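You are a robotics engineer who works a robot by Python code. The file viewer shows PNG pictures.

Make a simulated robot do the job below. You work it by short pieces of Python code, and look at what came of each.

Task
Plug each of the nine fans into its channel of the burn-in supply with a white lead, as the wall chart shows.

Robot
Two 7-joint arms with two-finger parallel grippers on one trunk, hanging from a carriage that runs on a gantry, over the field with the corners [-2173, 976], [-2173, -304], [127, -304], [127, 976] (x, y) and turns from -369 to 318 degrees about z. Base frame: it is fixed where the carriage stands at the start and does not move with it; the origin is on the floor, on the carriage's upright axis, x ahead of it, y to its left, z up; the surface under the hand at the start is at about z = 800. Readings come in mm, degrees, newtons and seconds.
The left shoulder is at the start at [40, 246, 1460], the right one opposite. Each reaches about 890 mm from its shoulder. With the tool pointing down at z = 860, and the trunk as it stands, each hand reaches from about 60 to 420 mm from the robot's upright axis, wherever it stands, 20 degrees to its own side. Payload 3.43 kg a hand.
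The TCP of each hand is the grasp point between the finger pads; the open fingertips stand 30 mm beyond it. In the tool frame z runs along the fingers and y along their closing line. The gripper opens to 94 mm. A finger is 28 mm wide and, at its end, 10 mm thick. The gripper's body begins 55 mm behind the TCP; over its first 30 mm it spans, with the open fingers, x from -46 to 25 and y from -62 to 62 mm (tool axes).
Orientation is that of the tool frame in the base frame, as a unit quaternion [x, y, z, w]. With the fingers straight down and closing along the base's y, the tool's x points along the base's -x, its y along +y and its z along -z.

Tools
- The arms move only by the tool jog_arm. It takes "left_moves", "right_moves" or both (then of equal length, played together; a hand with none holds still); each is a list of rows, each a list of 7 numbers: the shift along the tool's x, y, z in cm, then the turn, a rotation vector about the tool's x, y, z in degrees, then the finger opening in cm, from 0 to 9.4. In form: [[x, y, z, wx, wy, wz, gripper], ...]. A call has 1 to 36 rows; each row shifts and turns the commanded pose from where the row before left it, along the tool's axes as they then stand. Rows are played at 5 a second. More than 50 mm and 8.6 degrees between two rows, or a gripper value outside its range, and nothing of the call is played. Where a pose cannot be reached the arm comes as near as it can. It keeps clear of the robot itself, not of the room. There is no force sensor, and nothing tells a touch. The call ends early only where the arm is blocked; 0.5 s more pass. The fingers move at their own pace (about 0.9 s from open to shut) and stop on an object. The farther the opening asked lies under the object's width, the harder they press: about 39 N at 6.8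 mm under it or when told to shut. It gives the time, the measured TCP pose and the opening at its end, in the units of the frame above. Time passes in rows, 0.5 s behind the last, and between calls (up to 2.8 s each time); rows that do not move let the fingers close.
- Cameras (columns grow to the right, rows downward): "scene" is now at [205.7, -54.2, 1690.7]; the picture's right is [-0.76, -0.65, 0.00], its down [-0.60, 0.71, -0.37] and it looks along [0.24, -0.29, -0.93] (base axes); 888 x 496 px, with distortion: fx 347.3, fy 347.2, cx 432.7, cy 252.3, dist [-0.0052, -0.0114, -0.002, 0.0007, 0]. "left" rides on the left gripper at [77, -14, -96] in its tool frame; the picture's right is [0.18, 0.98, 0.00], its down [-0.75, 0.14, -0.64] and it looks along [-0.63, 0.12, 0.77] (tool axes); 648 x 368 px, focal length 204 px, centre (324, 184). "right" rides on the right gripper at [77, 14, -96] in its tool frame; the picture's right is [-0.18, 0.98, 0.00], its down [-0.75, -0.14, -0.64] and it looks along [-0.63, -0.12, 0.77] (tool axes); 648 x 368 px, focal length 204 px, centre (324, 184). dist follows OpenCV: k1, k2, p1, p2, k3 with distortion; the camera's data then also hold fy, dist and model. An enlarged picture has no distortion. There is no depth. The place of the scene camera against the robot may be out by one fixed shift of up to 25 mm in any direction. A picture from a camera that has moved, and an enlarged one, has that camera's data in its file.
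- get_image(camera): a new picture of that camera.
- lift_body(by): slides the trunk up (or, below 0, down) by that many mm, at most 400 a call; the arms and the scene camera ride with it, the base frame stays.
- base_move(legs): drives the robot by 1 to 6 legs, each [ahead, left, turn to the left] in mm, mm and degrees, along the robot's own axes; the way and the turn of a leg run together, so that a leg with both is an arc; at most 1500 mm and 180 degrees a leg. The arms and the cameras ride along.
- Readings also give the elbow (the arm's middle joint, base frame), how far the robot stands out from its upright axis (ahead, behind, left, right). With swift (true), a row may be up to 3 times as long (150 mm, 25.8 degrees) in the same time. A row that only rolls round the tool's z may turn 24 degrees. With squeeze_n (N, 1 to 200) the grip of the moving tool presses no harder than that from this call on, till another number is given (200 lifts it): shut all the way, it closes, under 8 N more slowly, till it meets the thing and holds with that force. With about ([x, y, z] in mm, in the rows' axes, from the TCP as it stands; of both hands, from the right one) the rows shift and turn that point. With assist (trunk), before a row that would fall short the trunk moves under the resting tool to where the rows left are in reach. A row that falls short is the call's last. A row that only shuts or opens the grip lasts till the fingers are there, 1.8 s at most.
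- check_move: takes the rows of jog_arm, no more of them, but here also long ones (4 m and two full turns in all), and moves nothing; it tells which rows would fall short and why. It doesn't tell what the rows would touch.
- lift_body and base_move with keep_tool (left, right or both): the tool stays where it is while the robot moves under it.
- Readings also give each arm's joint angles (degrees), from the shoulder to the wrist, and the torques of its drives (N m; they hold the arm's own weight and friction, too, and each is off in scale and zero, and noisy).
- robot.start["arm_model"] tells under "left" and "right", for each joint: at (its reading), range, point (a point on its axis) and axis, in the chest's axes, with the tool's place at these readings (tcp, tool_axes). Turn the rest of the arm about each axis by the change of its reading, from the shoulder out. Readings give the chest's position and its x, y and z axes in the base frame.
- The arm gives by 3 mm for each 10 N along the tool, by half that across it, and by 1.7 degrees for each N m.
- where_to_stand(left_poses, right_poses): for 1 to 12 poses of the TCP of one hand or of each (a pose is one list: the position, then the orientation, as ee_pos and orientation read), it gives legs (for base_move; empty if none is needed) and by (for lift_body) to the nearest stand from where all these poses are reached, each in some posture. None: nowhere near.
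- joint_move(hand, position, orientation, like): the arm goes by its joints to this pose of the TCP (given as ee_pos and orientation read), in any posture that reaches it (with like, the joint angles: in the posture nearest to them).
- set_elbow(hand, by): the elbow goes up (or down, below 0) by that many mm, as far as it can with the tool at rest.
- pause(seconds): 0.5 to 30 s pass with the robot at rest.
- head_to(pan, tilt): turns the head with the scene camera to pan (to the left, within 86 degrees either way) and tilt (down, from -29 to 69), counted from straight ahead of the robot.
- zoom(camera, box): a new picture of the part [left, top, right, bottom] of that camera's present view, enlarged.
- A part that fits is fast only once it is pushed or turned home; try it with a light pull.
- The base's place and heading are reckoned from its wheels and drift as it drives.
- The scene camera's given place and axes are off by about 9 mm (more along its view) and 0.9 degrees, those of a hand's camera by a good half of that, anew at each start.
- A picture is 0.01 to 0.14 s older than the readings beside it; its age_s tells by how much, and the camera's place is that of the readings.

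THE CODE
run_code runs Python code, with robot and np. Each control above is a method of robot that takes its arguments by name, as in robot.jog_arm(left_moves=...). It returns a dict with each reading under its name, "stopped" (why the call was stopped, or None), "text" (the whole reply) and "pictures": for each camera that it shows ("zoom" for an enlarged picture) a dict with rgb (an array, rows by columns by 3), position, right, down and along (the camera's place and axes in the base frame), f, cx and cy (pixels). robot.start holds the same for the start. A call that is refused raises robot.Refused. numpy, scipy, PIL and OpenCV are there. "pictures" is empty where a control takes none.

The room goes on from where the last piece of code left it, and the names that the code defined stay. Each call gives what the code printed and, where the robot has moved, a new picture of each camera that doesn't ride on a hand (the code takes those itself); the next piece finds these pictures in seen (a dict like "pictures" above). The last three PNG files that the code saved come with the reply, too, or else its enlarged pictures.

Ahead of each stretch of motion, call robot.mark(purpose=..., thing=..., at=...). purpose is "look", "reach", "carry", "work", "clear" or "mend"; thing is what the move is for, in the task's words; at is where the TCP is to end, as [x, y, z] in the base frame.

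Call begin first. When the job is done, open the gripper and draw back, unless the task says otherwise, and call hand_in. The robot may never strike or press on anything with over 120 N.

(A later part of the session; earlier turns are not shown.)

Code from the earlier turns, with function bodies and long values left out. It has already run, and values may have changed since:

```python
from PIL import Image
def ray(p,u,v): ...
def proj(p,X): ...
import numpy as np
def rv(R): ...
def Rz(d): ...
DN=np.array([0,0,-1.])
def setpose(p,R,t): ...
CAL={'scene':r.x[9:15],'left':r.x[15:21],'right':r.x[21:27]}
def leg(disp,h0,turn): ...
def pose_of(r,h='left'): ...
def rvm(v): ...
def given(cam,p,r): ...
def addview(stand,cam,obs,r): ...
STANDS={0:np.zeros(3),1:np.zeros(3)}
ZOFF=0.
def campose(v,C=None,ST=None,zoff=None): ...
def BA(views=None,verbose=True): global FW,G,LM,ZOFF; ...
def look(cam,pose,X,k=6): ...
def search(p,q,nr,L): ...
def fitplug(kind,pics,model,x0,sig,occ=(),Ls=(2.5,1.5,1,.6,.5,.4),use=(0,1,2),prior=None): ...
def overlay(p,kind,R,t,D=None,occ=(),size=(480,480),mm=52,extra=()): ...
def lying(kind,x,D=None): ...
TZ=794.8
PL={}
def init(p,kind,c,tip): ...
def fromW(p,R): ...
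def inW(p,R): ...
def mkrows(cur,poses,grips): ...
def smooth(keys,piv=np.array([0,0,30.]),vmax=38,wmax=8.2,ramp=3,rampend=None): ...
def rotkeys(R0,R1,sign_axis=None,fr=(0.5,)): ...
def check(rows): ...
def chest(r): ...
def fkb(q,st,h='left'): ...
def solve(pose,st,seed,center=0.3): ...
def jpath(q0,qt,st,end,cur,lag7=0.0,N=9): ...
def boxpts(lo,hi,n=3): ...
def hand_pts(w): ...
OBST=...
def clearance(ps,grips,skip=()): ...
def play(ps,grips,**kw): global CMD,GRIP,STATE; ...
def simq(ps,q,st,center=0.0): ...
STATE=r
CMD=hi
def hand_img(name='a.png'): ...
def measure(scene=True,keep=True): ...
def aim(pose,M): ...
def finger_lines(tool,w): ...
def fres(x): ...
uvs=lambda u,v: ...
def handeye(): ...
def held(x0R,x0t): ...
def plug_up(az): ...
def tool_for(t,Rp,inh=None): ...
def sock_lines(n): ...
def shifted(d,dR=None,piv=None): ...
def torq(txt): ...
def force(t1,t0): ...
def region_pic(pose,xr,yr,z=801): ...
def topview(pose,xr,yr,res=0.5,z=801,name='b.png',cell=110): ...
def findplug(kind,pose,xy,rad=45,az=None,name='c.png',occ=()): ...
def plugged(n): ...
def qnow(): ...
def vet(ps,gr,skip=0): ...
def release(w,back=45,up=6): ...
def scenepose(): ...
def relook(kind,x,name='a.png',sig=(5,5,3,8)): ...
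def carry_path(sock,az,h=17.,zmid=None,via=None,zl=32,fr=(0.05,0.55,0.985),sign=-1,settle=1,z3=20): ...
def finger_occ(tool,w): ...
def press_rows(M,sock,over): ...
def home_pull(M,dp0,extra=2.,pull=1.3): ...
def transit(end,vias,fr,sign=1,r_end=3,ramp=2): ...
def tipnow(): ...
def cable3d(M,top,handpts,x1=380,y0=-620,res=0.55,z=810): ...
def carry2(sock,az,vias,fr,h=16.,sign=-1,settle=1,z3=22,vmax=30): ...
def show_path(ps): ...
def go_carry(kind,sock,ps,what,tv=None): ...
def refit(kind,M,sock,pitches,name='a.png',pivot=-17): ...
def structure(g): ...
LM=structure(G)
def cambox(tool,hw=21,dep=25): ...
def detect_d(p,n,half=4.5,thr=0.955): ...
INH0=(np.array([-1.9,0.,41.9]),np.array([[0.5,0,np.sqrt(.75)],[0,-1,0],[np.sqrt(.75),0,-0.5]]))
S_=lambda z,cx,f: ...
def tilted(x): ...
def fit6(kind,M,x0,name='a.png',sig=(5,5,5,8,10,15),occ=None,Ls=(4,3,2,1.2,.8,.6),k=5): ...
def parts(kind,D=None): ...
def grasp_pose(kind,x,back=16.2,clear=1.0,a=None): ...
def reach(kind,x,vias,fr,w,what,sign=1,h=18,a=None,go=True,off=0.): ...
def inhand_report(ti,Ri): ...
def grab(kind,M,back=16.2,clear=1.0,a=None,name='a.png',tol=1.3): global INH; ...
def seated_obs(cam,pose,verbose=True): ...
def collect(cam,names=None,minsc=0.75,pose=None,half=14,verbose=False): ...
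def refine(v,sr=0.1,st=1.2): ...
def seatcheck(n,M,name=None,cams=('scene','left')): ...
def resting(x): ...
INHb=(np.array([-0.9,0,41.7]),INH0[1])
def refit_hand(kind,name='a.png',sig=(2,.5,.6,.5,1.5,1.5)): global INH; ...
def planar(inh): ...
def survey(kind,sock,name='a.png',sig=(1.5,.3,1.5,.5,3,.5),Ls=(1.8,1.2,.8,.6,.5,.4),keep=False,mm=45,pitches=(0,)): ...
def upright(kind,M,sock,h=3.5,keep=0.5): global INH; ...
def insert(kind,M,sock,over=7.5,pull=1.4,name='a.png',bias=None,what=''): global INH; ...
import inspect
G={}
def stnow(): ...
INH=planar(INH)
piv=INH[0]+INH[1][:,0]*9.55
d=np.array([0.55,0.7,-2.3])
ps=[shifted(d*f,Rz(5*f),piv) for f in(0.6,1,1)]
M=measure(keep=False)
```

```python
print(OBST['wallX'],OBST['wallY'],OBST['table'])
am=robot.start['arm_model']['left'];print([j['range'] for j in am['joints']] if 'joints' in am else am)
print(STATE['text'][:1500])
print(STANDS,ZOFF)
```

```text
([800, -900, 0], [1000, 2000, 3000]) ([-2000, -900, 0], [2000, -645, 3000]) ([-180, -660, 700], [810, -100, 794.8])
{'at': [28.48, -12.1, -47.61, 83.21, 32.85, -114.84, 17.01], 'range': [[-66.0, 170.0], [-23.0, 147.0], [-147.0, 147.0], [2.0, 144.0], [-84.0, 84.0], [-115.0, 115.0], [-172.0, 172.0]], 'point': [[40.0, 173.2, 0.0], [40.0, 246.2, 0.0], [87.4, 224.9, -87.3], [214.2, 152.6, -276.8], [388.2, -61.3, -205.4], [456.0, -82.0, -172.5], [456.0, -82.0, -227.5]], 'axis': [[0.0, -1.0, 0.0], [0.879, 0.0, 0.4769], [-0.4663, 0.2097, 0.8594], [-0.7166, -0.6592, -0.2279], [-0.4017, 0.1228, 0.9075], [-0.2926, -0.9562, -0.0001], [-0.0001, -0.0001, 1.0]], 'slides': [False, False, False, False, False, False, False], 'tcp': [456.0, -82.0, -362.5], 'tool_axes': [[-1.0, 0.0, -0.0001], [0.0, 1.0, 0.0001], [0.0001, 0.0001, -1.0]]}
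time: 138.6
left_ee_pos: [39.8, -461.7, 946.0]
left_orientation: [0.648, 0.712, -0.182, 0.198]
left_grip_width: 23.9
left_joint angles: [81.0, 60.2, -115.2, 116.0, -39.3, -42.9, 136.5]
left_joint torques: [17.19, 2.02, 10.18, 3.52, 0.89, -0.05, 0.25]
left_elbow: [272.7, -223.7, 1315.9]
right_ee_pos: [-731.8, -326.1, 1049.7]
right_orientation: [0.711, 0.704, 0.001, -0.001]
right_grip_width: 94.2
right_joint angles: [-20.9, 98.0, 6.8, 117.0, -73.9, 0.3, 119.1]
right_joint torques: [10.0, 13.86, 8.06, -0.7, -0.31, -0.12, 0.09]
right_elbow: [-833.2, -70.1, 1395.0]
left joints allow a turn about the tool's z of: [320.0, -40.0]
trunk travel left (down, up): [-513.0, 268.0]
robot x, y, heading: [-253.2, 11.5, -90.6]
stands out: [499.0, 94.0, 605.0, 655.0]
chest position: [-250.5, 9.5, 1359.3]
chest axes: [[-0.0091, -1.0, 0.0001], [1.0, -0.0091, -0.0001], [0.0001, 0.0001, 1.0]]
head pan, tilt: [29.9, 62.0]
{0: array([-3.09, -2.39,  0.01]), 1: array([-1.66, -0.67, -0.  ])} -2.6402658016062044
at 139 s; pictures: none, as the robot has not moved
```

```python
RNG=np.array(am['range'])
poses={}
for i in(5,4,3,2,1):
    poses['L%du'%i]=fromW(*grasp_pose('u',PL[('u',i)]));poses['c%d'%i]=fromW(*tool_for(LM['c%d'%i],plug_up(180),INH0))
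for f in(6,3,1,4,2): poses['f%d'%f]=fromW(*tool_for(LM['f%d'%f],plug_up(-100),INHb))
rng=np.random.default_rng(0)
seeds=[np.array(s,float) for s in([74,52,-116,99,-27,-38,100],[63,43,-120,40,-53,60,-7],[25,53,-49,92,-37,-29,72],[40,30,-90,80,0,-60,90])]
def best(pose,st):
    b=None
    for s in seeds:
        q,e,J=solve(pose,st,s)
        m=min((q-RNG[:,0]).min(),(RNG[:,1]-q).min())
        sc=m-100*(e>0.5)
        if b is None or sc>b[0]: b=(sc,q,e,J)
    return b
for st in[(127,10,1360,-90),(127,-40,1360,-90),(127,60,1340,-90),(40,10,1360,-90)]:
    print(st)
    for n,p in poses.items():
        sc,q,e,J=best(p,st);Jw=J@Rz(st[3]).T+st[:3];print('  ',n,round(sc),q.round(),round(e,1),'elbow',Jw[3].round(),'max x',Jw[:,0].max().round())
```

```text
(127, 10, 1360, -90)
   L5u 36 [  13.   51.  -89.  103.   48.  -24. -135.] 0.0 elbow [ 617.  -85. 1129.] max x 617.0
   c5 32 [ 56.  49. -84.  85. -52.   6.  29.] 0.0 elbow [ 608. -235. 1224.] max x 608.0
   L4u 8 [  49.   35. -126.  105.  -59. -107.   20.] 0.0 elbow [ 547. -240. 1156.] max x 547.0
   c4 31 [ 56.  54. -85.  81. -53.  12.  22.] 0.0 elbow [ 630. -218. 1238.] max x 630.0
   L3u 34 [   2.   65.  -78.  100.   50.  -18. -121.] 0.0 elbow [ 666.  -42. 1187.] max x 666.0
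   c3 29 [ 58.  57. -87.  74. -55.  19.  15.] 0.0 elbow [ 642. -207. 1250.] max x 642.0
   L2u 27 [  -3.   66.  -74.   97.   57.  -32. -109.] 0.0 elbow [ 670.  -31. 1194.] max x 670.0
   c2 27 [ 60.  58. -91.  64. -57.  27.   6.] 0.0 elbow [ 644. -208. 1258.] max x 648.0
   L1u 38 [ -1.  73. -74.  81.  46.  -6. -96.] 0.0 elbow [ 689.  -37. 1234.] max x 689.0
   c1 24 [  65.   54. -100.   47.  -60.   39.   -5.] 0.0 elbow [ 631. -228. 1260.] max x 714.0
   f6 51 [ 29.  28. -56.  91. -33. -58.  81.] 0.0 elbow [ 511. -194. 1096.] max x 511.0
   f3 54 [ 38.  61. -70.  90. -30. -24.  86.] 0.0 elbow [ 656. -155. 1219.] max x 656.0
   f1 56 [ 41.  67. -72.  69. -28.   1.  75.] 0.0 elbow [ 674. -140. 1246.] max x 702.0
   f4 50 [ 38.  53. -68.  94. -32. -35.  90.] 0.0 elbow [ 627. -177. 1188.] max x 627.0
   f2 56 [ 39.  66. -71.  82. -28. -12.  82.] 0.0 elbow [ 671. -141. 1239.] max x 671.0
(127, -40, 1360, -90)
   L5u 30 [   5.   52.  -86.  106.   54.  -20. -141.] 0.0 elbow [ 620. -101. 1127.] max x 620.0
   c5 34 [ 50.  55. -82.  96. -50.   2.  31.] 0.0 elbow [ 632. -253. 1223.] max x 632.0
   L4u 1 [  43.   37. -125.  108.  -57. -114.   19.] 0.0 elbow [ 556. -263. 1139.] max x 556.0
   c4 33 [ 50.  61. -82.  92. -51.   8.  24.] 0.0 elbow [ 654. -231. 1241.] max x 654.0
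   L3u 28 [  -7.   65.  -76.  103.   56.  -15. -124.] 0.0 elbow [ 668.  -67. 1191.] max x 668.0
   c3 32 [ 51.  65. -83.  86. -52.  15.  17.] 0.0 elbow [ 667. -217. 1255.] max x 667.0
   L2u 21 [ -14.   66.  -68.   99.   63.  -28. -113.] 0.0 elbow [ 671.  -52. 1197.] max x 671.0
   c2 29 [ 53.  67. -85.  77. -55.  23.   8.] 0.0 elbow [ 672. -213. 1265.] max x 672.0
   L1u 31 [ -8.  74. -73.  83.  53.  -6. -96.] 0.0 elbow [ 692.  -71. 1240.] max x 692.0
   c1 26 [ 58.  65. -91.  63. -58.  32.  -2.] 0.0 elbow [ 668. -224. 1269.] max x 714.0
   f6 44 [ 30.  34. -65. 100. -33. -59.  91.] 0.0 elbow [ 540. -241. 1111.] max x 540.0
   f3 45 [ 14.  62. -44.  99. -31. -29.  78.] 0.0 elbow [ 663. -143. 1194.] max x 663.0
   f1 62 [ 35.  75. -72.  79. -22.  -0.  79.] 0.0 elbow [ 692. -155. 1268.] max x 704.0
   f4 41 [ 15.  53. -45. 103. -33. -42.  79.] 0.0 elbow [ 631. -159. 1152.] max x 631.0
   f2 53 [ 13.  69. -43.  91. -30. -16.  76.] 0.0 elbow [ 681. -134. 1225.] max x 681.0
(127, 60, 1340, -90)
   L5u 41 [  22.   52.  -90.  103.   42.  -28. -130.] 0.0 elbow [ 620.  -66. 1122.] max x 620.0
   c5 30 [ 63.  44. -88.  76. -54.  12.  29.] 0.0 elbow [ 584. -218. 1219.] max x 584.0
   L4u 15 [  56.   35. -126.  106.  -60. -100.   18.] 0.0 elbow [ 547. -213. 1164.] max x 547.0
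   c4 28 [ 64.  48. -89.  71. -56.  18.  22.] 0.0 elbow [ 605. -204. 1230.] max x 605.0
   L3u 40 [  11.   66.  -80.  101.   44.  -22. -117.] 0.0 elbow [ 670.  -16. 1177.] max x 670.0
   c3 26 [ 66.  51. -92.  64. -58.  25.  14.] 0.0 elbow [ 615. -197. 1240.] max x 615.0
   L2u 33 [   7.   68.  -77.   98.   51.  -36. -106.] 0.0 elbow [ 675.   -6. 1186.] max x 675.0
   c2 24 [ 68.  50. -98.  51. -60.  34.   4.] 0.0 elbow [ 612. -204. 1246.] max x 644.0
   L1u 46 [  7.  74. -74.  82.  38.  -7. -95.] 0.0 elbow [ 692.   -3. 1222.] max x 692.0
   c1 28 [  72.   43. -117.   32.  -56.   54.   -1.] 0.0 elbow [ 585. -228. 1243.] max x 714.0
   f6 46 [ 32.  23. -49.  84. -38. -57.  77.] 0.0 elbow [ 485. -166. 1078.] max x 485.0
   f3 48 [ 45.  56. -70.  83. -36. -21.  86.] 0.0 elbow [ 639. -137. 1197.] max x 639.0
   f1 49 [ 48.  61. -72.  59. -35.   2.  73.] 0.0 elbow [ 655. -128. 1221.] max x 700.0
   f4 46 [ 44.  49. -68.  87. -38. -32.  90.] 0.0 elbow [ 609. -158. 1171.] max x 609.0
   f2 50 [ 46.  61. -71.  74. -34. -10.  80.] 0.0 elbow [ 654. -125. 1215.] max x 654.0
(40, 10, 1360, -90)
   L5u 41 [  10.   61.  -84.  102.   43.  -15. -127.] 0.0 elbow [ 567.  -67. 1172.] max x 567.0
   c5 31 [ 57.  55. -85.  80. -53.  14.  21.] 0.0 elbow [ 546. -214. 1241.] max x 546.0
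   L4u 5 [  58.   36. -142.  104.  -69. -102.   43.] 0.0 elbow [ 468. -261. 1187.] max x 468.0
   c4 29 [ 58.  58. -87.  72. -55.  21.  13.] 0.0 elbow [ 557. -206. 1253.] max x 557.0
   L3u 37 [   1.   71.  -77.   93.   47.  -10. -110.] 0.0 elbow [ 596.  -39. 1220.] max x 596.0
   c3 26 [ 61.  58. -92.  60. -58.  30.   3.] 0.0 elbow [ 556. -211. 1260.] max x 575.0
   L2u 34 [ -1.  72. -75.  88.  50. -25. -95.] 0.0 elbow [ 599.  -35. 1226.] max x 599.0
   c2 24 [  66.   52. -104.   41.  -60.   44.   -7.] 0.0 elbow [ 536. -237. 1259.] max x 644.0
   L1u 40 [ -1.  71. -72.  64.  44.   6. -86.] 0.0 elbow [ 598.  -38. 1224.] max x 689.0
   c1 15 [  67.   46. -132.   23.  -35.   70.    8.] 0.0 elbow [ 512. -254. 1240.] max x 714.0
   f6 49 [ 36.  42. -66.  94. -35. -46.  91.] 0.0 elbow [ 493. -200. 1150.] max x 493.0
   f3 56 [ 39.  66. -71.  83. -28. -12.  82.] 0.0 elbow [ 584. -142. 1239.] max x 584.0
   f1 46 [ 45.  63. -73.  48. -32.  15.  66.] 0.0 elbow [ 574. -164. 1238.] max x 697.0
   f4 53 [ 38.  61. -70.  91. -30. -24.  86.] 0.0 elbow [ 569. -156. 1218.] max x 569.0
   f2 56 [ 41.  67. -72.  70. -28.   1.  76.] 0.0 elbow [ 587. -140. 1246.] max x 613.0
at 139 s; pictures: none, as the robot has not moved
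```

```python
DISP=np.array([90+253.2,30-11.5])
pg,Rg=fromW(*grasp_pose('u',PL[('u',5)]));piv=np.array([0,0,30.]);Bg=pg+Rg@piv;print(Bg)
Bm=np.array([Bg[0]-DISP[0]+8,Bg[1]-DISP[1]+28,945.]);end=(Bm-Rg@piv,Rg)
ps=transit(end,[[32,-440,955]],(0.3,),sign=1)
print([(p+R@piv).round().astype(int).tolist() for p,R in ps])
ok=vet(ps,27);print(simq(ps,np.array(STATE['left_joint angles']),stnow(),0.1).round()[::4])
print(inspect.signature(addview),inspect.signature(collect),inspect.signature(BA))
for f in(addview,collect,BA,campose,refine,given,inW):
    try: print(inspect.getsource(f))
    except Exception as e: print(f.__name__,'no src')
```

```text
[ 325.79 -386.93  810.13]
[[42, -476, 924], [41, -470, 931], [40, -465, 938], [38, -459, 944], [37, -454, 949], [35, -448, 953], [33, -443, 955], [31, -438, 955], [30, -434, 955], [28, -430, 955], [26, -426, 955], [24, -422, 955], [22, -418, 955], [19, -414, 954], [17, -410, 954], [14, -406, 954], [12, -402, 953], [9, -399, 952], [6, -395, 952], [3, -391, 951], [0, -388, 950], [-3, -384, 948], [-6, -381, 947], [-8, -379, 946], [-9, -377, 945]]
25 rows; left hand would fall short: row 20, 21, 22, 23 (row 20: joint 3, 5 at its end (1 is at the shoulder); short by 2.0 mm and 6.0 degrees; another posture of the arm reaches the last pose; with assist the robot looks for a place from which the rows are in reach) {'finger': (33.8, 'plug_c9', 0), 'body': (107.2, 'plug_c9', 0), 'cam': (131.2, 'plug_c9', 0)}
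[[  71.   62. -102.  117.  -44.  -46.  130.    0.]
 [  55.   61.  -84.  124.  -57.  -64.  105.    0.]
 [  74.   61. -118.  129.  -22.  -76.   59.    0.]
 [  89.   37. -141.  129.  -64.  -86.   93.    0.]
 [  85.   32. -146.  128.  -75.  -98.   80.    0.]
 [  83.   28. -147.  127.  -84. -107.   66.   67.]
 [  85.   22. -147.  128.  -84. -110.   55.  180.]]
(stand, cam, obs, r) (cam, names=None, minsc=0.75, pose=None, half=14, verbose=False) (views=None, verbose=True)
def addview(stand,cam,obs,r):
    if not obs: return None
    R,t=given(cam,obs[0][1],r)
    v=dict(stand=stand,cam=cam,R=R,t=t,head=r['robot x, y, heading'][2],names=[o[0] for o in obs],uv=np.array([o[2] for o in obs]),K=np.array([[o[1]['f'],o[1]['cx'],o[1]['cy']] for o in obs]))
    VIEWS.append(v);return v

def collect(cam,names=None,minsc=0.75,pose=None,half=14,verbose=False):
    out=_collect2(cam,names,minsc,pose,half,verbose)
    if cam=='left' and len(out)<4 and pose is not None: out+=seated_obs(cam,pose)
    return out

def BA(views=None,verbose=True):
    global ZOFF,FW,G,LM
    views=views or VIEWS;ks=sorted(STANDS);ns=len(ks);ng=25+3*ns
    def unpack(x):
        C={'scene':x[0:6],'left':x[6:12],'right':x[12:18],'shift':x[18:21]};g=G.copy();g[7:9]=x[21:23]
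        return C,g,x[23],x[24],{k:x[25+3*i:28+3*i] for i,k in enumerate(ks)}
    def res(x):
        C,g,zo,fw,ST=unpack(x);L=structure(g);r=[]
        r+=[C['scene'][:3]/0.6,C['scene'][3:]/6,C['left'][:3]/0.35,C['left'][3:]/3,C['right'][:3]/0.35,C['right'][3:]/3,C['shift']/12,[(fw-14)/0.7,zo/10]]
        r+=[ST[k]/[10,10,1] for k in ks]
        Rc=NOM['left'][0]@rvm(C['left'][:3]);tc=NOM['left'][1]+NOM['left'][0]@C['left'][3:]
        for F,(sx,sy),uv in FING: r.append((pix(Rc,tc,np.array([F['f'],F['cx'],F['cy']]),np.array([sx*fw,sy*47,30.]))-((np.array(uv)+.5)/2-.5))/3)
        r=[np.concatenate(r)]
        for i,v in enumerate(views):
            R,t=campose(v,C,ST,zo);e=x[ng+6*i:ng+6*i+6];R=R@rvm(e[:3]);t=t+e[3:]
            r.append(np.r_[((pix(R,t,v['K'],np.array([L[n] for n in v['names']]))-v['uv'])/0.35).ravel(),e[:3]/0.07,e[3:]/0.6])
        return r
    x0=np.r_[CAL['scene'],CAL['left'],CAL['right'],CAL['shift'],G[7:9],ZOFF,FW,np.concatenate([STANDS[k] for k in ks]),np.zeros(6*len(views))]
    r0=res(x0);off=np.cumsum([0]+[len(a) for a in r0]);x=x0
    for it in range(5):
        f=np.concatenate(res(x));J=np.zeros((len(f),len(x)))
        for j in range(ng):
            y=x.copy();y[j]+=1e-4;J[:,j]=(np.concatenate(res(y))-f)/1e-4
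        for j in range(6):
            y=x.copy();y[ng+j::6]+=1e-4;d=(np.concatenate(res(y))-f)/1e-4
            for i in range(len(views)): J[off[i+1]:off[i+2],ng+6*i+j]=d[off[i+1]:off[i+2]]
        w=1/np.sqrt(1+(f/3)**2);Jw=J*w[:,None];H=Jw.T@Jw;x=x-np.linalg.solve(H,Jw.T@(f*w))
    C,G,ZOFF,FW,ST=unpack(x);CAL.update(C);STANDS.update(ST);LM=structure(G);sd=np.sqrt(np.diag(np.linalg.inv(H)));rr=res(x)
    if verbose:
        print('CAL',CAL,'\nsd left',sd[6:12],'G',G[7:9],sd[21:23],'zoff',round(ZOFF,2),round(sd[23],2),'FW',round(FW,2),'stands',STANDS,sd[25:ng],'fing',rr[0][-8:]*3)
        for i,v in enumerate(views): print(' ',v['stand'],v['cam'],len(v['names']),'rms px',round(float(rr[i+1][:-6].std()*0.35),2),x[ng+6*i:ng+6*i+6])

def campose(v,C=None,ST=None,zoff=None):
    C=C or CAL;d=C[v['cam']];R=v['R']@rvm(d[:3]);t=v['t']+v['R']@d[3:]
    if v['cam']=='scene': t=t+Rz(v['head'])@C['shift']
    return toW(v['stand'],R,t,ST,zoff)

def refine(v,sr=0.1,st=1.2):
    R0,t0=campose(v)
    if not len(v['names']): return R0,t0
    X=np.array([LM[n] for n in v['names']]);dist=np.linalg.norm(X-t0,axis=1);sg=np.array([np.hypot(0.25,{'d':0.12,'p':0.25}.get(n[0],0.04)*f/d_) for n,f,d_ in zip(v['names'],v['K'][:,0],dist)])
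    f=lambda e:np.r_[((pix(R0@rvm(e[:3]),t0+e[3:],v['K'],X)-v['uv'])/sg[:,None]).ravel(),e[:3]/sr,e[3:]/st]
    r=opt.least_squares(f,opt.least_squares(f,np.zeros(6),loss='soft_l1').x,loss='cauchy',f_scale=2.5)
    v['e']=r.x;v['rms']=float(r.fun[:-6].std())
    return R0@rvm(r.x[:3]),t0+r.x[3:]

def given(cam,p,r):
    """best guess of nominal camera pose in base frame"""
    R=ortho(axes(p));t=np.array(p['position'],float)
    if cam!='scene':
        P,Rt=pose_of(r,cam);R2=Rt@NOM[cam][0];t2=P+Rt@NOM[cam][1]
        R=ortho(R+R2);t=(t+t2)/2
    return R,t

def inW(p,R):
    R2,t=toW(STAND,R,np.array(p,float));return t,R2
at 139 s; pictures: scene
```

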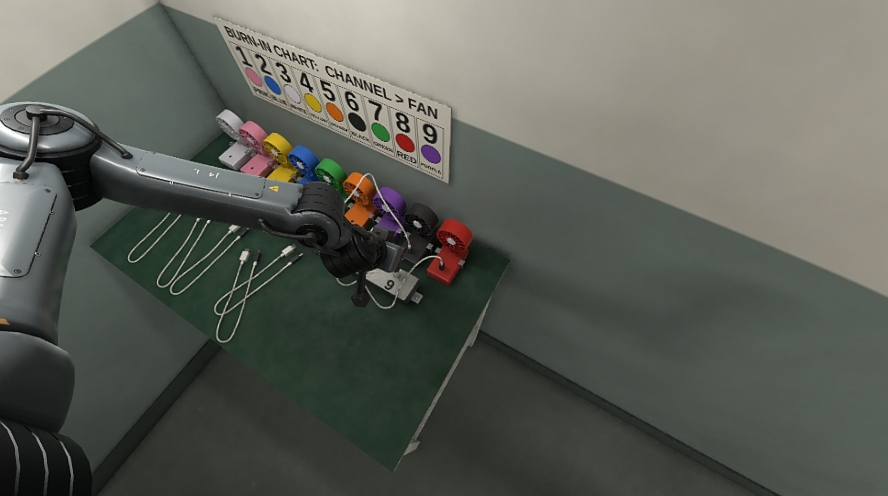

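```python
st2=(90+2.5,30-2,1360,-90)
def Rdown(camaz,tilt=0,taz=-90):
    x=Rz(camaz)[:,0];R=np.stack([x,np.cross(DN,x),DN],1);ax=np.cross(DN,Rz(taz)[:,0]);return rvm(ax*tilt)@R
for Bm,Rm in[([15,-385,945],Rdown(-10,10)),([15,-385,945],Rdown(-40,20)),([15,-385,945],Rdown(10,15))]:
    Bm=np.array(Bm,float);end=(Bm-Rm@piv,Rm)
    ps=transit(end,[[36,-445,950]],(0.3,),sign=1);ok=vet(ps,27);Q=simq(ps,np.array(STATE['left_joint angles']),stnow(),0.1);print(Q[-1].round())
    s0=(end[0]+np.r_[DISP,0],Rm);e2=(pg+[0,0,18],Rg);B=e2[0]+Rg@piv
    Rs=rotkeys(Rm,Rg,np.array([0,0,1.]),(0.93,))
    p2=smooth([s0,(B+[3,-2,32]-Rs[0]@piv,Rs[0]),e2],piv=piv,vmax=38,wmax=8.4,ramp=2,rampend=3)
    print(len(p2));print(simq(p2,Q[-1,:7],st2,0.1).round()[::3])
```

```text
15 rows; every row is in reach {'finger': (36.0, 'plug_c9', 0), 'body': (110.3, 'plug_c9', 0), 'cam': (134.6, 'plug_c9', 0)}
[  78.   60. -100.  123.  -71.  -25.   51.    0.]
14
[[  78.   58. -102.  124.  -70.  -28.   49.    0.]
 [  73.   56. -103.  127.  -67.  -48.   30.    0.]
 [  56.   64. -103.  128.  -15.  -65.  -38.    0.]
 [  36.   61. -103.  121.   44.  -50. -109.    0.]
 [  21.   58.  -94.  108.   46.  -27. -128.    0.]]
18 rows; every row is in reach {'finger': (34.9, 'plug_c9', 0), 'body': (108.8, 'plug_c9', 0), 'cam': (133.0, 'plug_c9', 0)}
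[ 65.  64. -89. 129. -67. -40.  17.   0.]
11
[[  64.   64.  -90.  129.  -65.  -43.   13.    0.]
 [  48.   68.  -90.  130.  -25.  -60.  -41.    0.]
 [  30.   64.  -95.  122.   36.  -47. -109.    0.]
 [  19.   58.  -91.  108.   45.  -26. -129.    0.]]
12 rows; every row is in reach {'finger': (37.4, 'plug_c9', 0), 'body': (112.1, 'plug_c9', 0), 'cam': (136.5, 'plug_c9', 0)}
[ 72.  62. -95. 126. -70. -32.  69.   0.]
16
[[  73.   60.  -97.  126.  -70.  -35.   67.    0.]
 [  71.   56. -101.  128.  -68.  -51.   50.    0.]
 [  59.   62. -101.  129.  -33.  -68.   -3.    0.]
 [  45.   60. -112.  124.   46.  -59.  -91.    0.]
 [  25.   60.  -96.  116.   49.  -39. -119.    0.]
 [  18.   57.  -91.  105.   45.  -24. -130.    0.]]
at 139 s; pictures: scene
```

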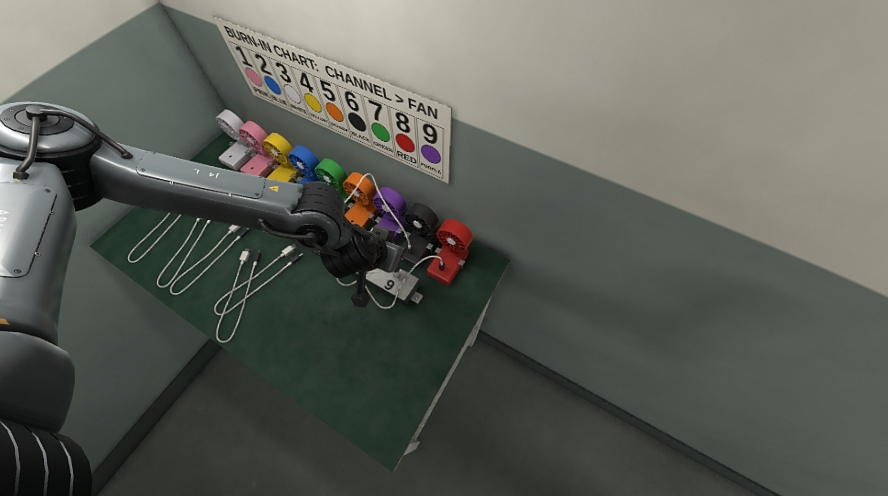

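```python
Bm=np.array([0,-385,945.]);Rm=Rdown(-15,20,-140);end=(Bm-Rm@piv,Rm)
ps=transit(end,[[32,-445,950]],(0.3,),sign=1);ok=vet(ps,27);Q=simq(ps,np.array(STATE['left_joint angles']),stnow(),0.1);print(Q[-1].round())
s0=(end[0]+np.r_[DISP,0],Rm);e2=(pg+[0,0,18],Rg);B=e2[0]+Rg@piv
Rs=rotkeys(Rm,Rg,np.array([0,0,1.]),(0.93,))
p2=smooth([s0,(B+[3,-2,32]-Rs[0]@piv,Rs[0]),e2],piv=piv,vmax=38,wmax=8.4,ramp=2,rampend=3)
Q2=simq(p2,Q[-1,:7],st2,0.1);print(Q2.round()[::3])
if ok and Q2[:,7].max()<1 and Q2[:,5].min()>-70:
    robot.mark(purpose='reach',thing='the USB plug of the lead for channel 5',at=pg.tolist())
    play(ps,27)
    S0=STATE
    r=robot.base_move(legs=[leg(DISP,STATE['robot x, y, heading'][2],0.6)]);print(r['text'][:900]);STATE=r
```

```text
15 rows; every row is in reach {'finger': (35.9, 'plug_c9', 0), 'body': (110.0, 'plug_c9', 0), 'cam': (134.2, 'plug_c9', 0)}
[ 53.  71. -76. 124. -58. -20.  28.   0.]
[[  54.   69.  -76.  124.  -58.  -23.   25.    0.]
 [  50.   68.  -78.  128.  -50.  -40.    1.    0.]
 [  36.   69.  -81.  128.  -14.  -53.  -49.    0.]
 [  23.   65.  -86.  121.   31.  -44. -105.    0.]
 [  16.   58.  -87.  108.   43.  -26. -129.    0.]]
t 142.1 stopped None err [-3.46  0.    0.21] [-0.13 -0.24  0.12] grip 26.5 q [93.5, 67.7, -123.0, 125.1, -43.5, -16.0, 33.4] elbow [297.7, -189.8, 1349.8] chest z 1358.8
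time: 144.6
left_ee_pos: [359.5, -357.9, 972.6]
left_orientation: [0.977, -0.124, -0.116, 0.129]
left_grip_width: 26.5
left_joint angles: [93.5, 67.8, -123.0, 125.0, -43.5, -15.9, 33.3]
left_joint torques: [15.71, 0.23, 9.22, 3.92, 1.04, 0.21, 0.13]
left_elbow: [646.8, -164.5, 1347.3]
right_ee_pos: [-379.9, -310.4, 1048.8]
right_orientation: [0.708, 0.706, 0.0, 0.0]
right_grip_width: 94.2
right_joint angles: [-20.6, 98.0, 6.8, 117.1, -74.2, 0.4, 119.1]
right_joint torques: [10.46, 13.31, 8.15, -1.0, -0.33, -0.08, 0.11]
right_elbow: [-482.6, -60.1, 1391.6]
trunk travel left (down, up): [-511.0, 270.0]
robot x, y, heading: [97.6, 25.3, -90.0]
stands out: [426.0, 94.0, 628.0, 654.0]
chest position: [98.7, 28.6, 1357.7]
chest axes: [[-0.002, -1.0, -0.0001], [1.0, -0.002, 0.0002], [-0.0002, -0.0001, 1.0]]
head pan, tilt: [29.9, 62.0]
at 145 s; pictures: scene
```

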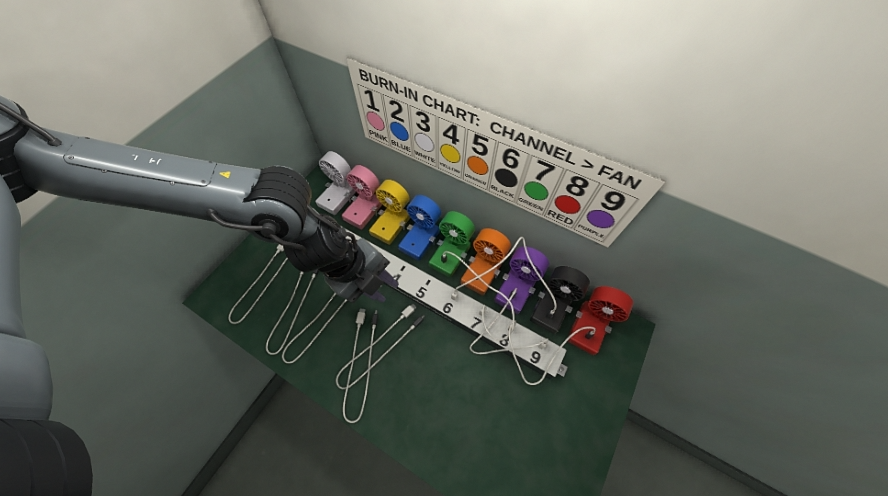

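```python
b0=S0['robot x, y, heading'];b1=STATE['robot x, y, heading'];print(b0,b1)
P0,R0_=pose_of(S0);P1,R1_=pose_of(STATE);print('turn of the tool',np.degrees(rv(R1_@R0_.T)))
Qz=Rz(b1[2]-b0[2]);CMD=(Qz@(CMD[0]-[b0[0],b0[1],0])+[b1[0],b1[1],0],Qz@CMD[1]);print('err',P1-CMD[0],np.degrees(rv(R1_@CMD[1].T)))
STANDS[2]=STANDS[1].copy();STAND=2
LM_old={k:v.copy() for k,v in LM.items()};CAL_old={k:v.copy() for k,v in CAL.items()};G_saved=None
print(type(G))
for cam in('scene','left'):
    full=robot.get_image(camera=cam)['pictures'][cam];R,t=given(cam,full,STATE)
    v=dict(stand=STAND,cam=cam,R=R,t=t,head=b1[2],names=[])
    obs=collect(cam,pose=campose(v),half=22 if cam=='left' else 18);print(cam,len(obs),[o[0] for o in obs])
    v=addview(STAND,cam,obs,STATE);Rr,tr=refine(v,sr=1,st=10);print(v['e'],v['rms'])
```

```text
[-253.2, 11.5, -90.6] [97.6, 25.3, -90.0]
turn of the tool [0.07 0.17 0.43]
err [-3.23  3.95 -0.59] [-0.06 -0.07 -0.05]
<class 'dict'>
scene 22 ['f1', 'f2', 'f3', 'c4', 'f4', 'c5', 'd4_1', 'd4_3', 'd5_0', 'd5_1', 'd5_2', 'd5_3', 'd6_0', 'd6_1', 'd6_2', 'd7_0', 'd7_1', 'd7_2', 'd8_1', 'd8_3', 'd9_0', 'd9_1']
[ 0.05  0.06 -0.03  0.59  0.87  0.03] 0.4347126188033508
left 12 ['c4', 'c5', 'f6', 'd4_0', 'd4_1', 'd4_2', 'd4_3', 'd5_0', 'd5_1', 'd5_2', 'd5_3', 'd6_2']
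[ 0.17 -0.02 -0.23  1.15 -2.17  0.79] 0.8715927276034361
at 145 s; pictures: 3709_zoom.png, 3710_zoom.png, 3711_zoom.png
```

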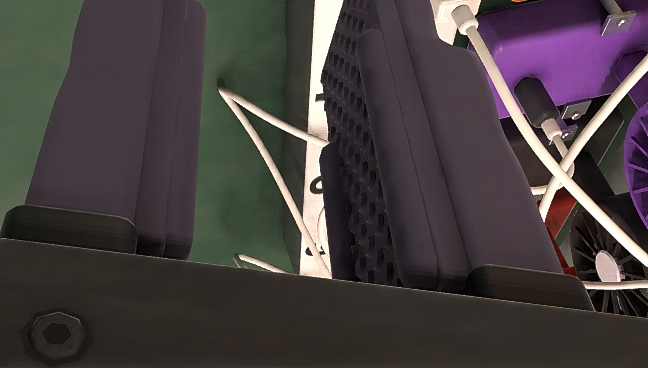

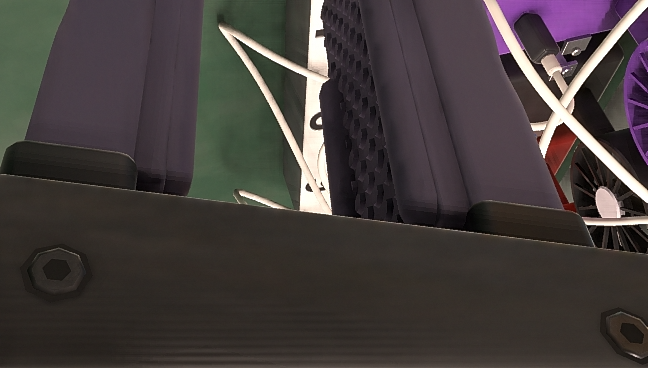

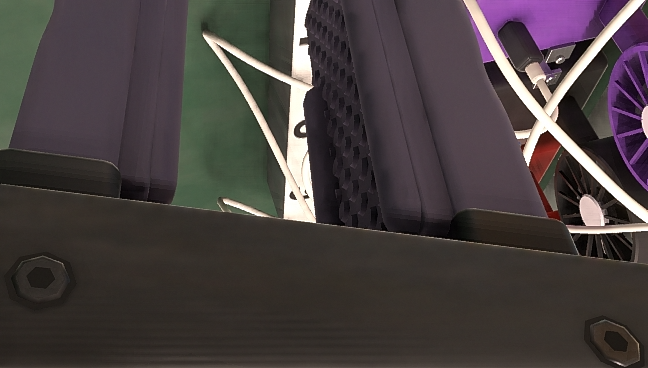

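```python
import types,dis
mine={'G','f','b','u','g','v','res','out','names','poses','best','seeds','rng','am','Q','B','A','S0','R','t','P0','P1','R0_','R1_','Qz','RNG','c0','pS','pH','fs','full','X','o','az','pi_','pl','x','xb','Rp','tp','q0','k','gb','sol','e','hov','end','Rs','piv','keys','ps','x6','x7','xm','tg','inh','d','st','n','p','sc','q','J','Jw','i','DISP','pg','Rg','Bg','Bm','Rm','ok','st2','s0','e2','p2','Q2','r','b0','b1','cam','obs','Rr','tr','ro','sd','info','nm'}
def gl(code):
    s={i.argval for i in dis.get_instructions(code) if i.opname=='LOAD_GLOBAL'}
    for c in code.co_consts:
        if isinstance(c,types.CodeType): s|=gl(c)
    return s
for nm_,fn_ in list(globals().items()):
    if isinstance(fn_,types.FunctionType) and fn_.__globals__ is globals() and gl(fn_.__code__)&mine: print(nm_,gl(fn_.__code__)&mine)
STANDS[2]=STANDS[1]+[0.6,0.2,0]
CMD=(CMD[0]+[-1.5,3.5,0],CMD[1])
M=measure(keep=False)
fs=setpose(robot.get_image(camera='scene')['pictures']['scene'],*M['scene'])
# wall corner line and table corner
for uv in[(273,38),(262,8),(317,152),(183,300)]:
    o,dr=ray(fs,*uv);print(uv,'at y=-645',o+dr*(-645-o[1])/dr[1],'at table',o+dr*(TZ-o[2])/dr[2])
topview(M['scene'],(150,620),(-480,-90),0.45,name='c.png',z=798);hand_img('b.png')
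```

```text
best {'seeds', 'RNG'}
BA {'G'}
uvs {'k'}
S_ {'v', 'piv'}
landmarks (12, 0.9) (22, 0.45) tool - commanded [-1.2  -1.73 -0.35] [ 0.08 -0.2   0.13]
(273, 38) at y=-645 [ 795.75 -645.   1159.41] at table [ 1379.32 -1036.84   794.8 ]
(262, 8) at y=-645 [ 792.03 -645.   1217.92] at table [ 1576.   -1174.37   794.8 ]
(317, 152) at y=-645 [ 809.2  -645.    827.95] at table [ 839.29 -664.8   794.8 ]
(183, 300) at y=-645 [-4120.94  -645.    6471.12] at table [ 808.57 -127.99  794.8 ]
at 145 s; pictures: c.png, b.png
```

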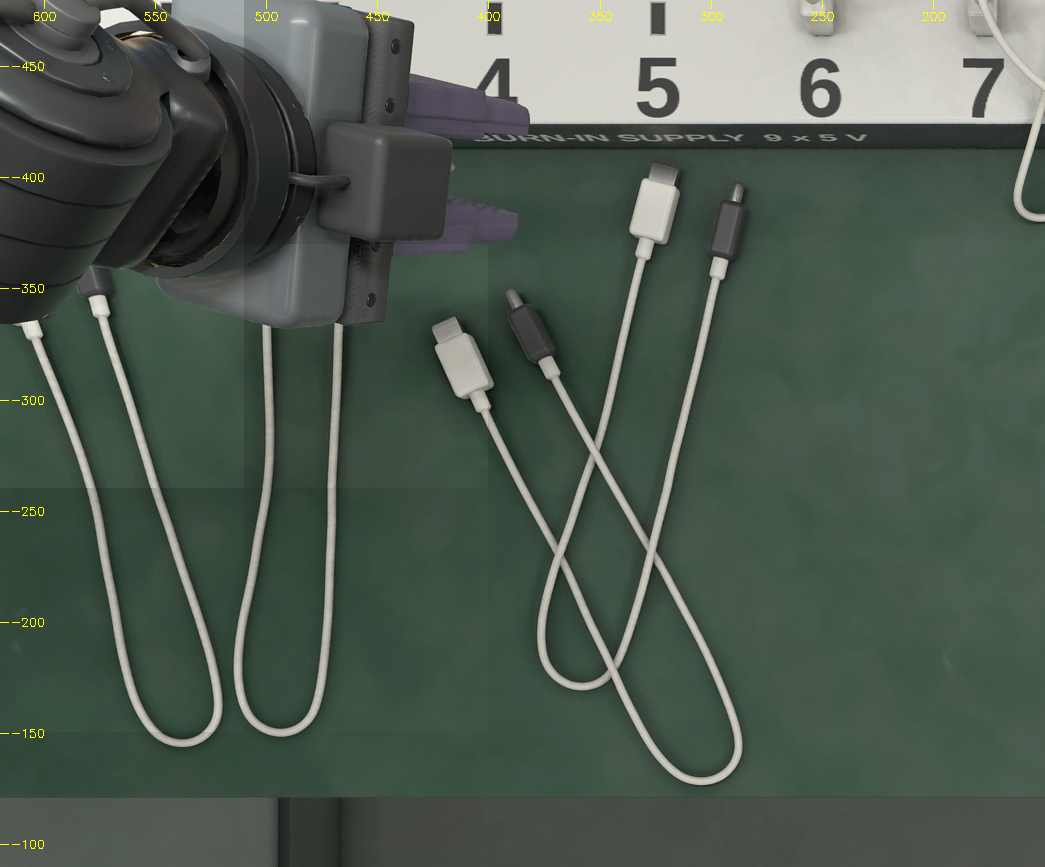

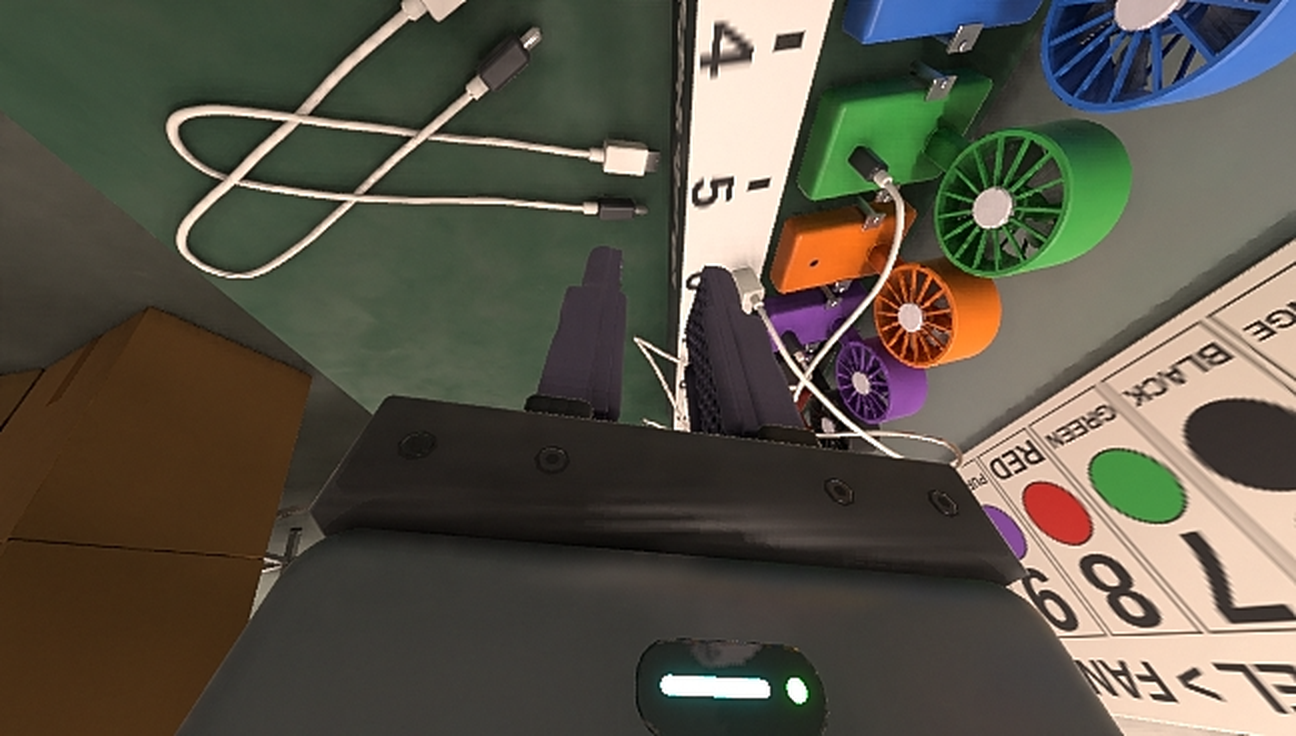

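```python
ims=[]
for X in([352,-277,798],[327,-233,798],[368,-231,798],[344,-181,798]):
    row=[]
    for cam in('scene','left'):
        p=look(cam,M[cam],np.array(X,float),6);uv=proj(p,np.array(X,float)).astype(int);h=90 if cam=='scene' else 110
        c=p['rgb'][max(0,uv[1]-h):uv[1]+h,max(0,uv[0]-h):uv[0]+h];row.append(np.array(Image.fromarray(c).resize((380,380),Image.LANCZOS)))
    ims.append(np.vstack(row))
Image.fromarray(np.hstack(ims)).save('a.png')
```

```text
at 145 s; pictures: a.png
```

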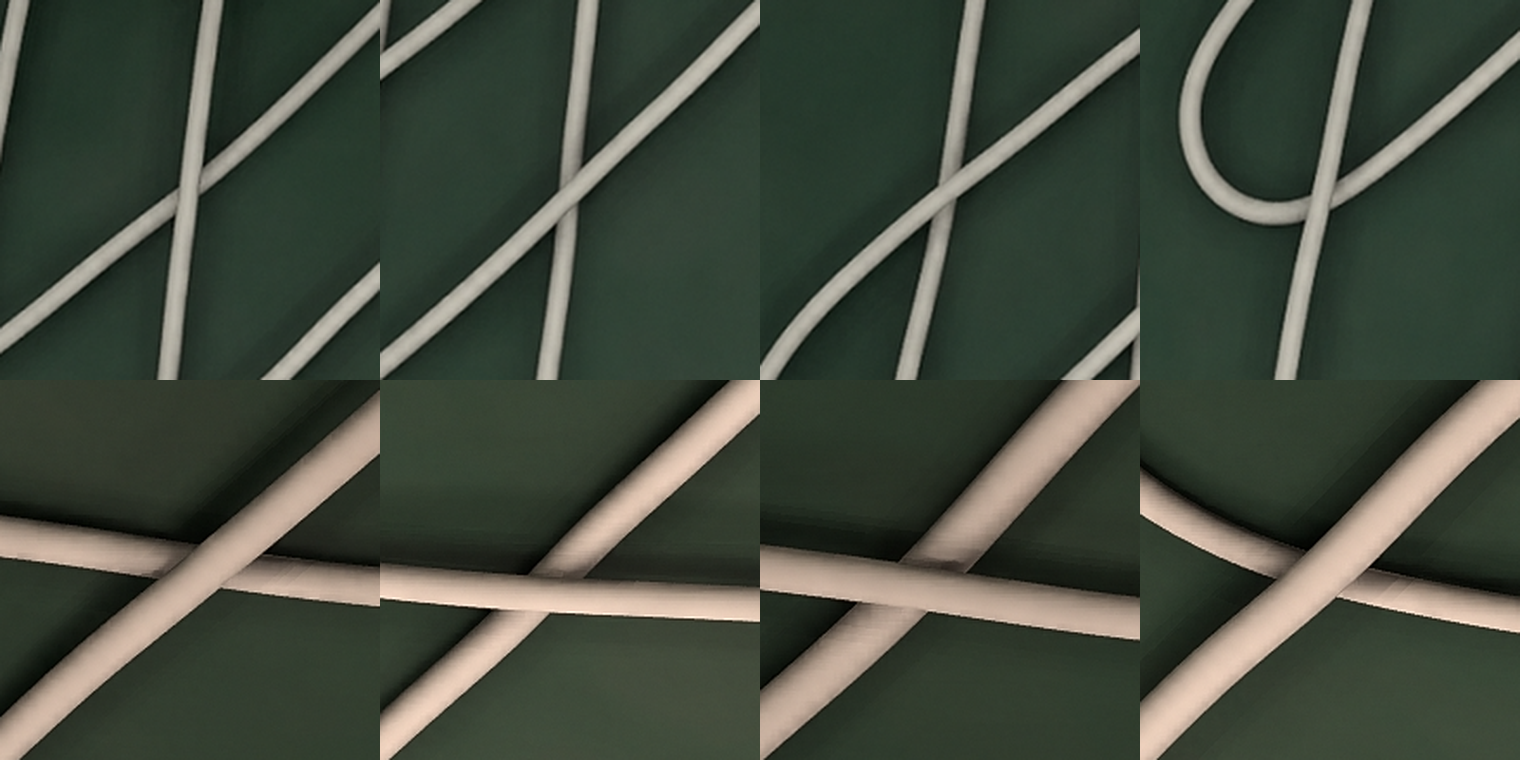

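```python
TV=((130,690),(-620,-100))
xu=findplug('u',M['scene'],PL[('u',5)][:2],rad=10,az=PL[('u',5)][3],name=None)
ps=reach('u',xu,[lambda B:B+[3,-2,32]],(0.93,),27,'the USB plug of the lead for channel 5',go=False)
print(simq(ps,np.array(STATE['left_joint angles']),stnow(),0.1).round()[::3])
```

```text
found u [ 321.97 -396.69  800.3  -104.72] 4.86 [(114, 0.89)]
15 rows; every row is in reach {'finger': (14.1, 'supply', 13), 'body': (33.4, 'table', 14), 'cam': (124.2, 'table', 14)}
[[  82.   69. -109.  125.  -48.  -20.   29.    0.]
 [  63.   68.  -93.  128.  -47.  -40.    4.    0.]
 [  44.   69.  -89.  128.  -13.  -53.  -46.    0.]
 [  28.   64.  -91.  122.   32.  -45. -104.    0.]
 [  18.   58.  -90.  109.   44.  -27. -129.    0.]]
at 145 s; pictures: scene, 3819_zoom.png, 3821_zoom.png
```

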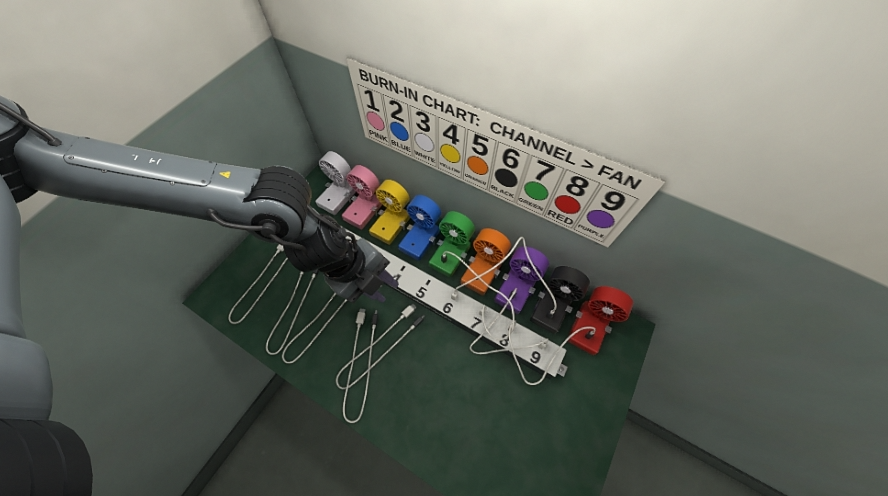

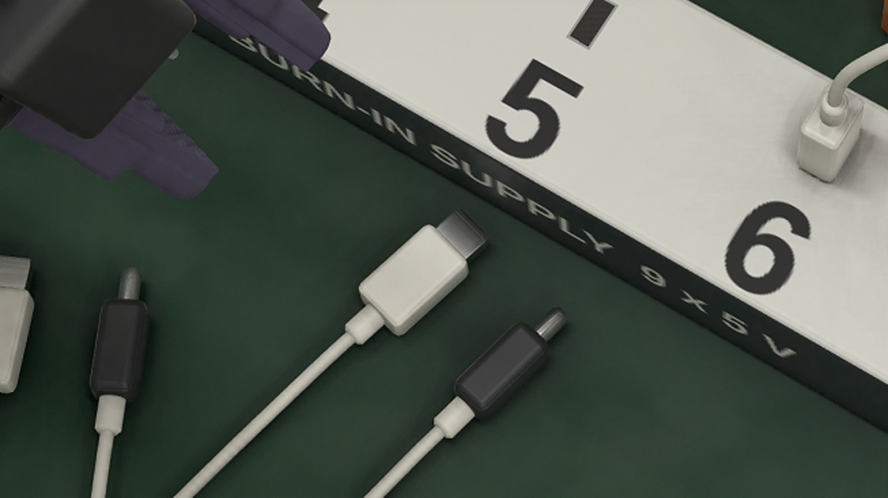

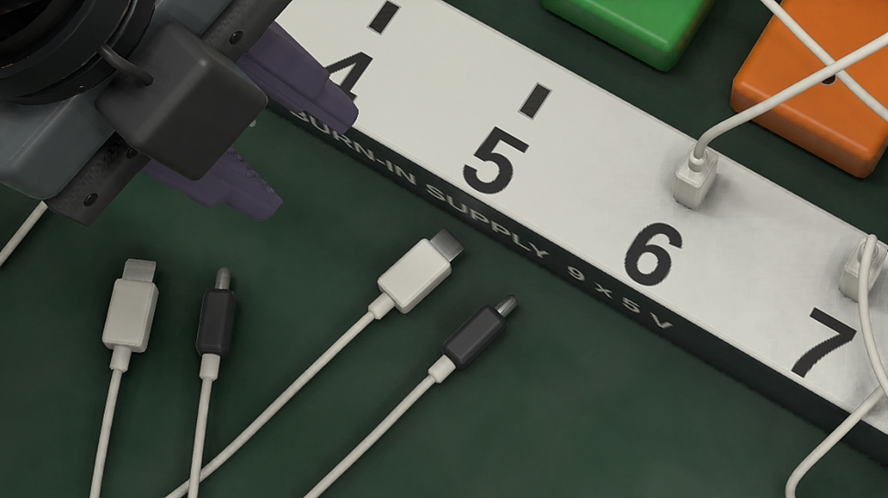

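```python
M=reach('u',xu,[lambda B:B+[3,-2,32]],(0.93,),27,'the USB plug of the lead for channel 5')
```

```text
15 rows; every row is in reach {'finger': (14.1, 'supply', 13), 'body': (33.4, 'table', 14), 'cam': (124.2, 'table', 14)}
t 147.8 stopped None err [-0.84  0.35  2.37] [ 0.13 -0.1  -0.05] grip 26.5 q [42.4, 52.6, -123.7, 104.3, 57.7, -31.6, -121.7] elbow [597.4, -155.5, 1180.4] chest z 1357.3
landmarks (28, 0.86) (9, 0.43) tool - commanded [-1.14 -0.54 -0.17] [ 0.07 -0.09  0.1 ]
hand camera [ 321.93 -396.82  800.54 -104.71] [0.17 0.27 0.55 0.19] [(150, 0.95)] shift [-0.04 -0.13  0.24  0.02]
at 148 s; pictures: scene, a.png
```

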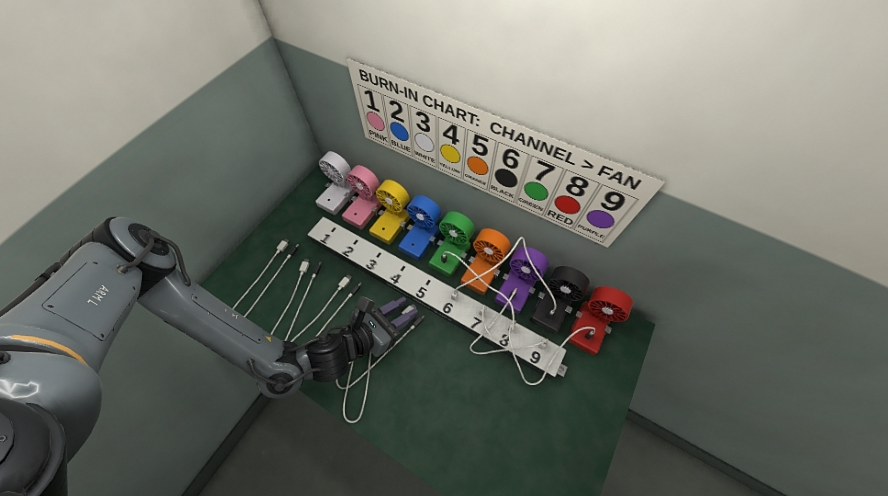

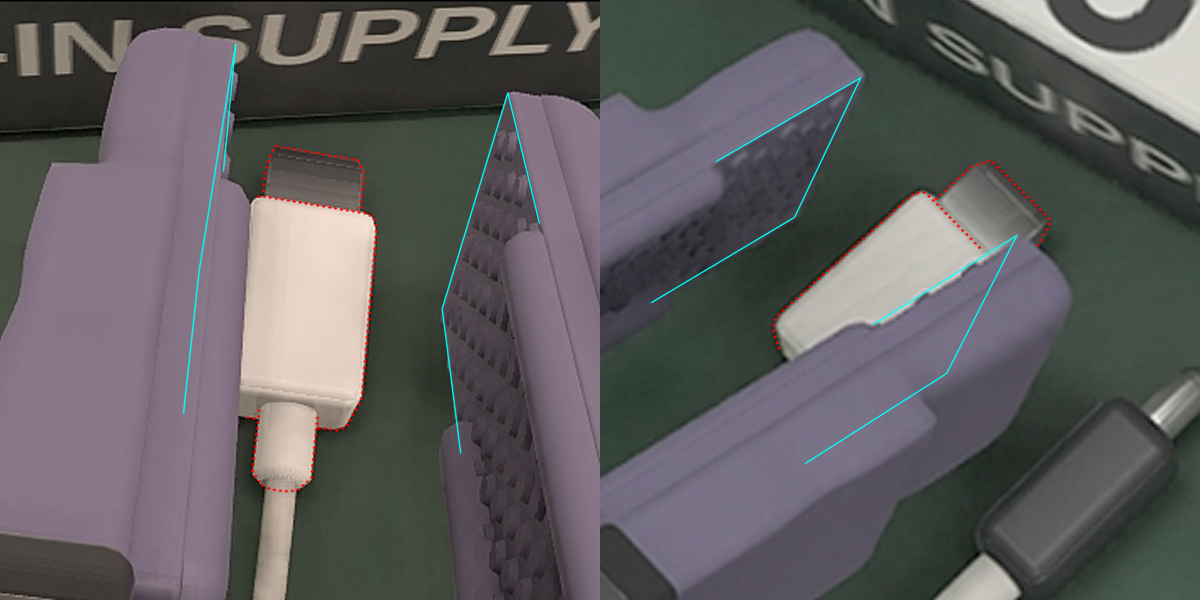

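```python
grab('u',M,back=15.8);INH=planar(INH)
ps=carry2('c5',180,[lambda A,B:A+[0,6,30],lambda A,B:[A[0]+6,A[1]-2,862],lambda A,B:[B[0]+4,B[1]+26,876]],(0.06,0.42,0.85),h=16,sign=-1,z3=14,vmax=26)
show_path(ps);vet(ps,0,skip=2);print(simq(ps,np.array(STATE['left_joint angles']),stnow(),0.1).round()[::3])
print(np.degrees(rv(CMD[1].T@ps[-1][1])))
for p,R in ps[::2]: print((R@INH[1])[:,0].round(2),(R@INH[1])[:,2].round(2))
```

```text
t 148.7 stopped None err [-1.93 -0.38  2.36] [ 0.11 -0.07  0.07] grip 26.5 q [40.8, 50.9, -123.3, 100.6, 57.4, -30.6, -119.8] elbow [592.5, -152.4, 1172.1] chest z 1357.3
landmarks (26, 0.74) None tool - commanded [-1.07 -0.83  0.82] [ 0.45 -0.11  0.08]
left to go [-0.05  0.19 -0.65] [0.11 0.19 0.34 0.16] [(198, 0.92)]
t 149.5 stopped None err [-1.63 -0.18  2.26] [ 0.04 -0.05  0.25] grip 14.8 q [40.8, 50.8, -123.3, 100.5, 57.7, -30.5, -119.9] elbow [592.5, -152.4, 1172.1] chest z 1357.3
landmarks (26, 0.72) None tool - commanded [-0.77 -0.66  0.79] [ 0.33 -0.09  0.09]
in hand [ 0.14 -0.13 -0.03 -0.08  0.76 -0.43] [(96, 0.94)] [-2.31  0.13 41.75]
finger corner in plug axes (along, across, up) [-15.74   0.04  -3.93] pitch 29.6
[[324, -393, 814], [324, -390, 834], [325, -390, 842], [326, -391, 848], [328, -393, 853], [329, -395, 857], [330, -397, 860], [330, -399, 863], [329, -402, 866], [328, -407, 869], [326, -412, 872], [324, -418, 874], [322, -424, 875], [320, -431, 876], [319, -441, 875], [317, -453, 870], [316, -458, 862], [316, -459, 854], [316, -459, 854]]
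19 rows; every row is in reach {'finger': (18.4, 'supply', 15), 'body': (48.0, 'head4', 15), 'cam': (70.3, 'supply', 15)}
[[  32.   55. -109.  105.   52.  -29. -123.    0.]
 [  24.   62.  -88.  118.   29.  -44. -102.    0.]
 [  26.   64.  -70.  121.  -17.  -49.  -53.    0.]
 [  31.   59.  -59.  115.  -52.  -38.  -13.    0.]
 [  43.   56.  -63.  104.  -62.  -19.    9.    0.]
 [  53.   51.  -72.   87.  -61.    2.   23.    0.]
 [  56.   50.  -80.   82.  -57.    8.   26.    0.]]
[  29.79  -61.38 -109.13]
[-0.23 -0.97 -0.03] [ 0.02 -0.03  1.  ]
[-0.08 -0.98 -0.17] [ 0.16 -0.18  0.97]
[ 0.06 -0.94 -0.33] [ 0.33 -0.3   0.89]
[ 0.16 -0.85 -0.51] [ 0.51 -0.37  0.78]
[ 0.22 -0.71 -0.67] [ 0.67 -0.39  0.63]
[ 0.23 -0.54 -0.81] [ 0.81 -0.36  0.46]
[ 0.19 -0.35 -0.92] [ 0.92 -0.27  0.29]
[ 0.1  -0.15 -0.98] [ 0.98 -0.14  0.12]
[ 0.01 -0.01 -1.  ] [ 1.   -0.01  0.01]
[ 0.  0. -1.] [1. 0. 0.]
at 150 s; pictures: scene, a.png
```

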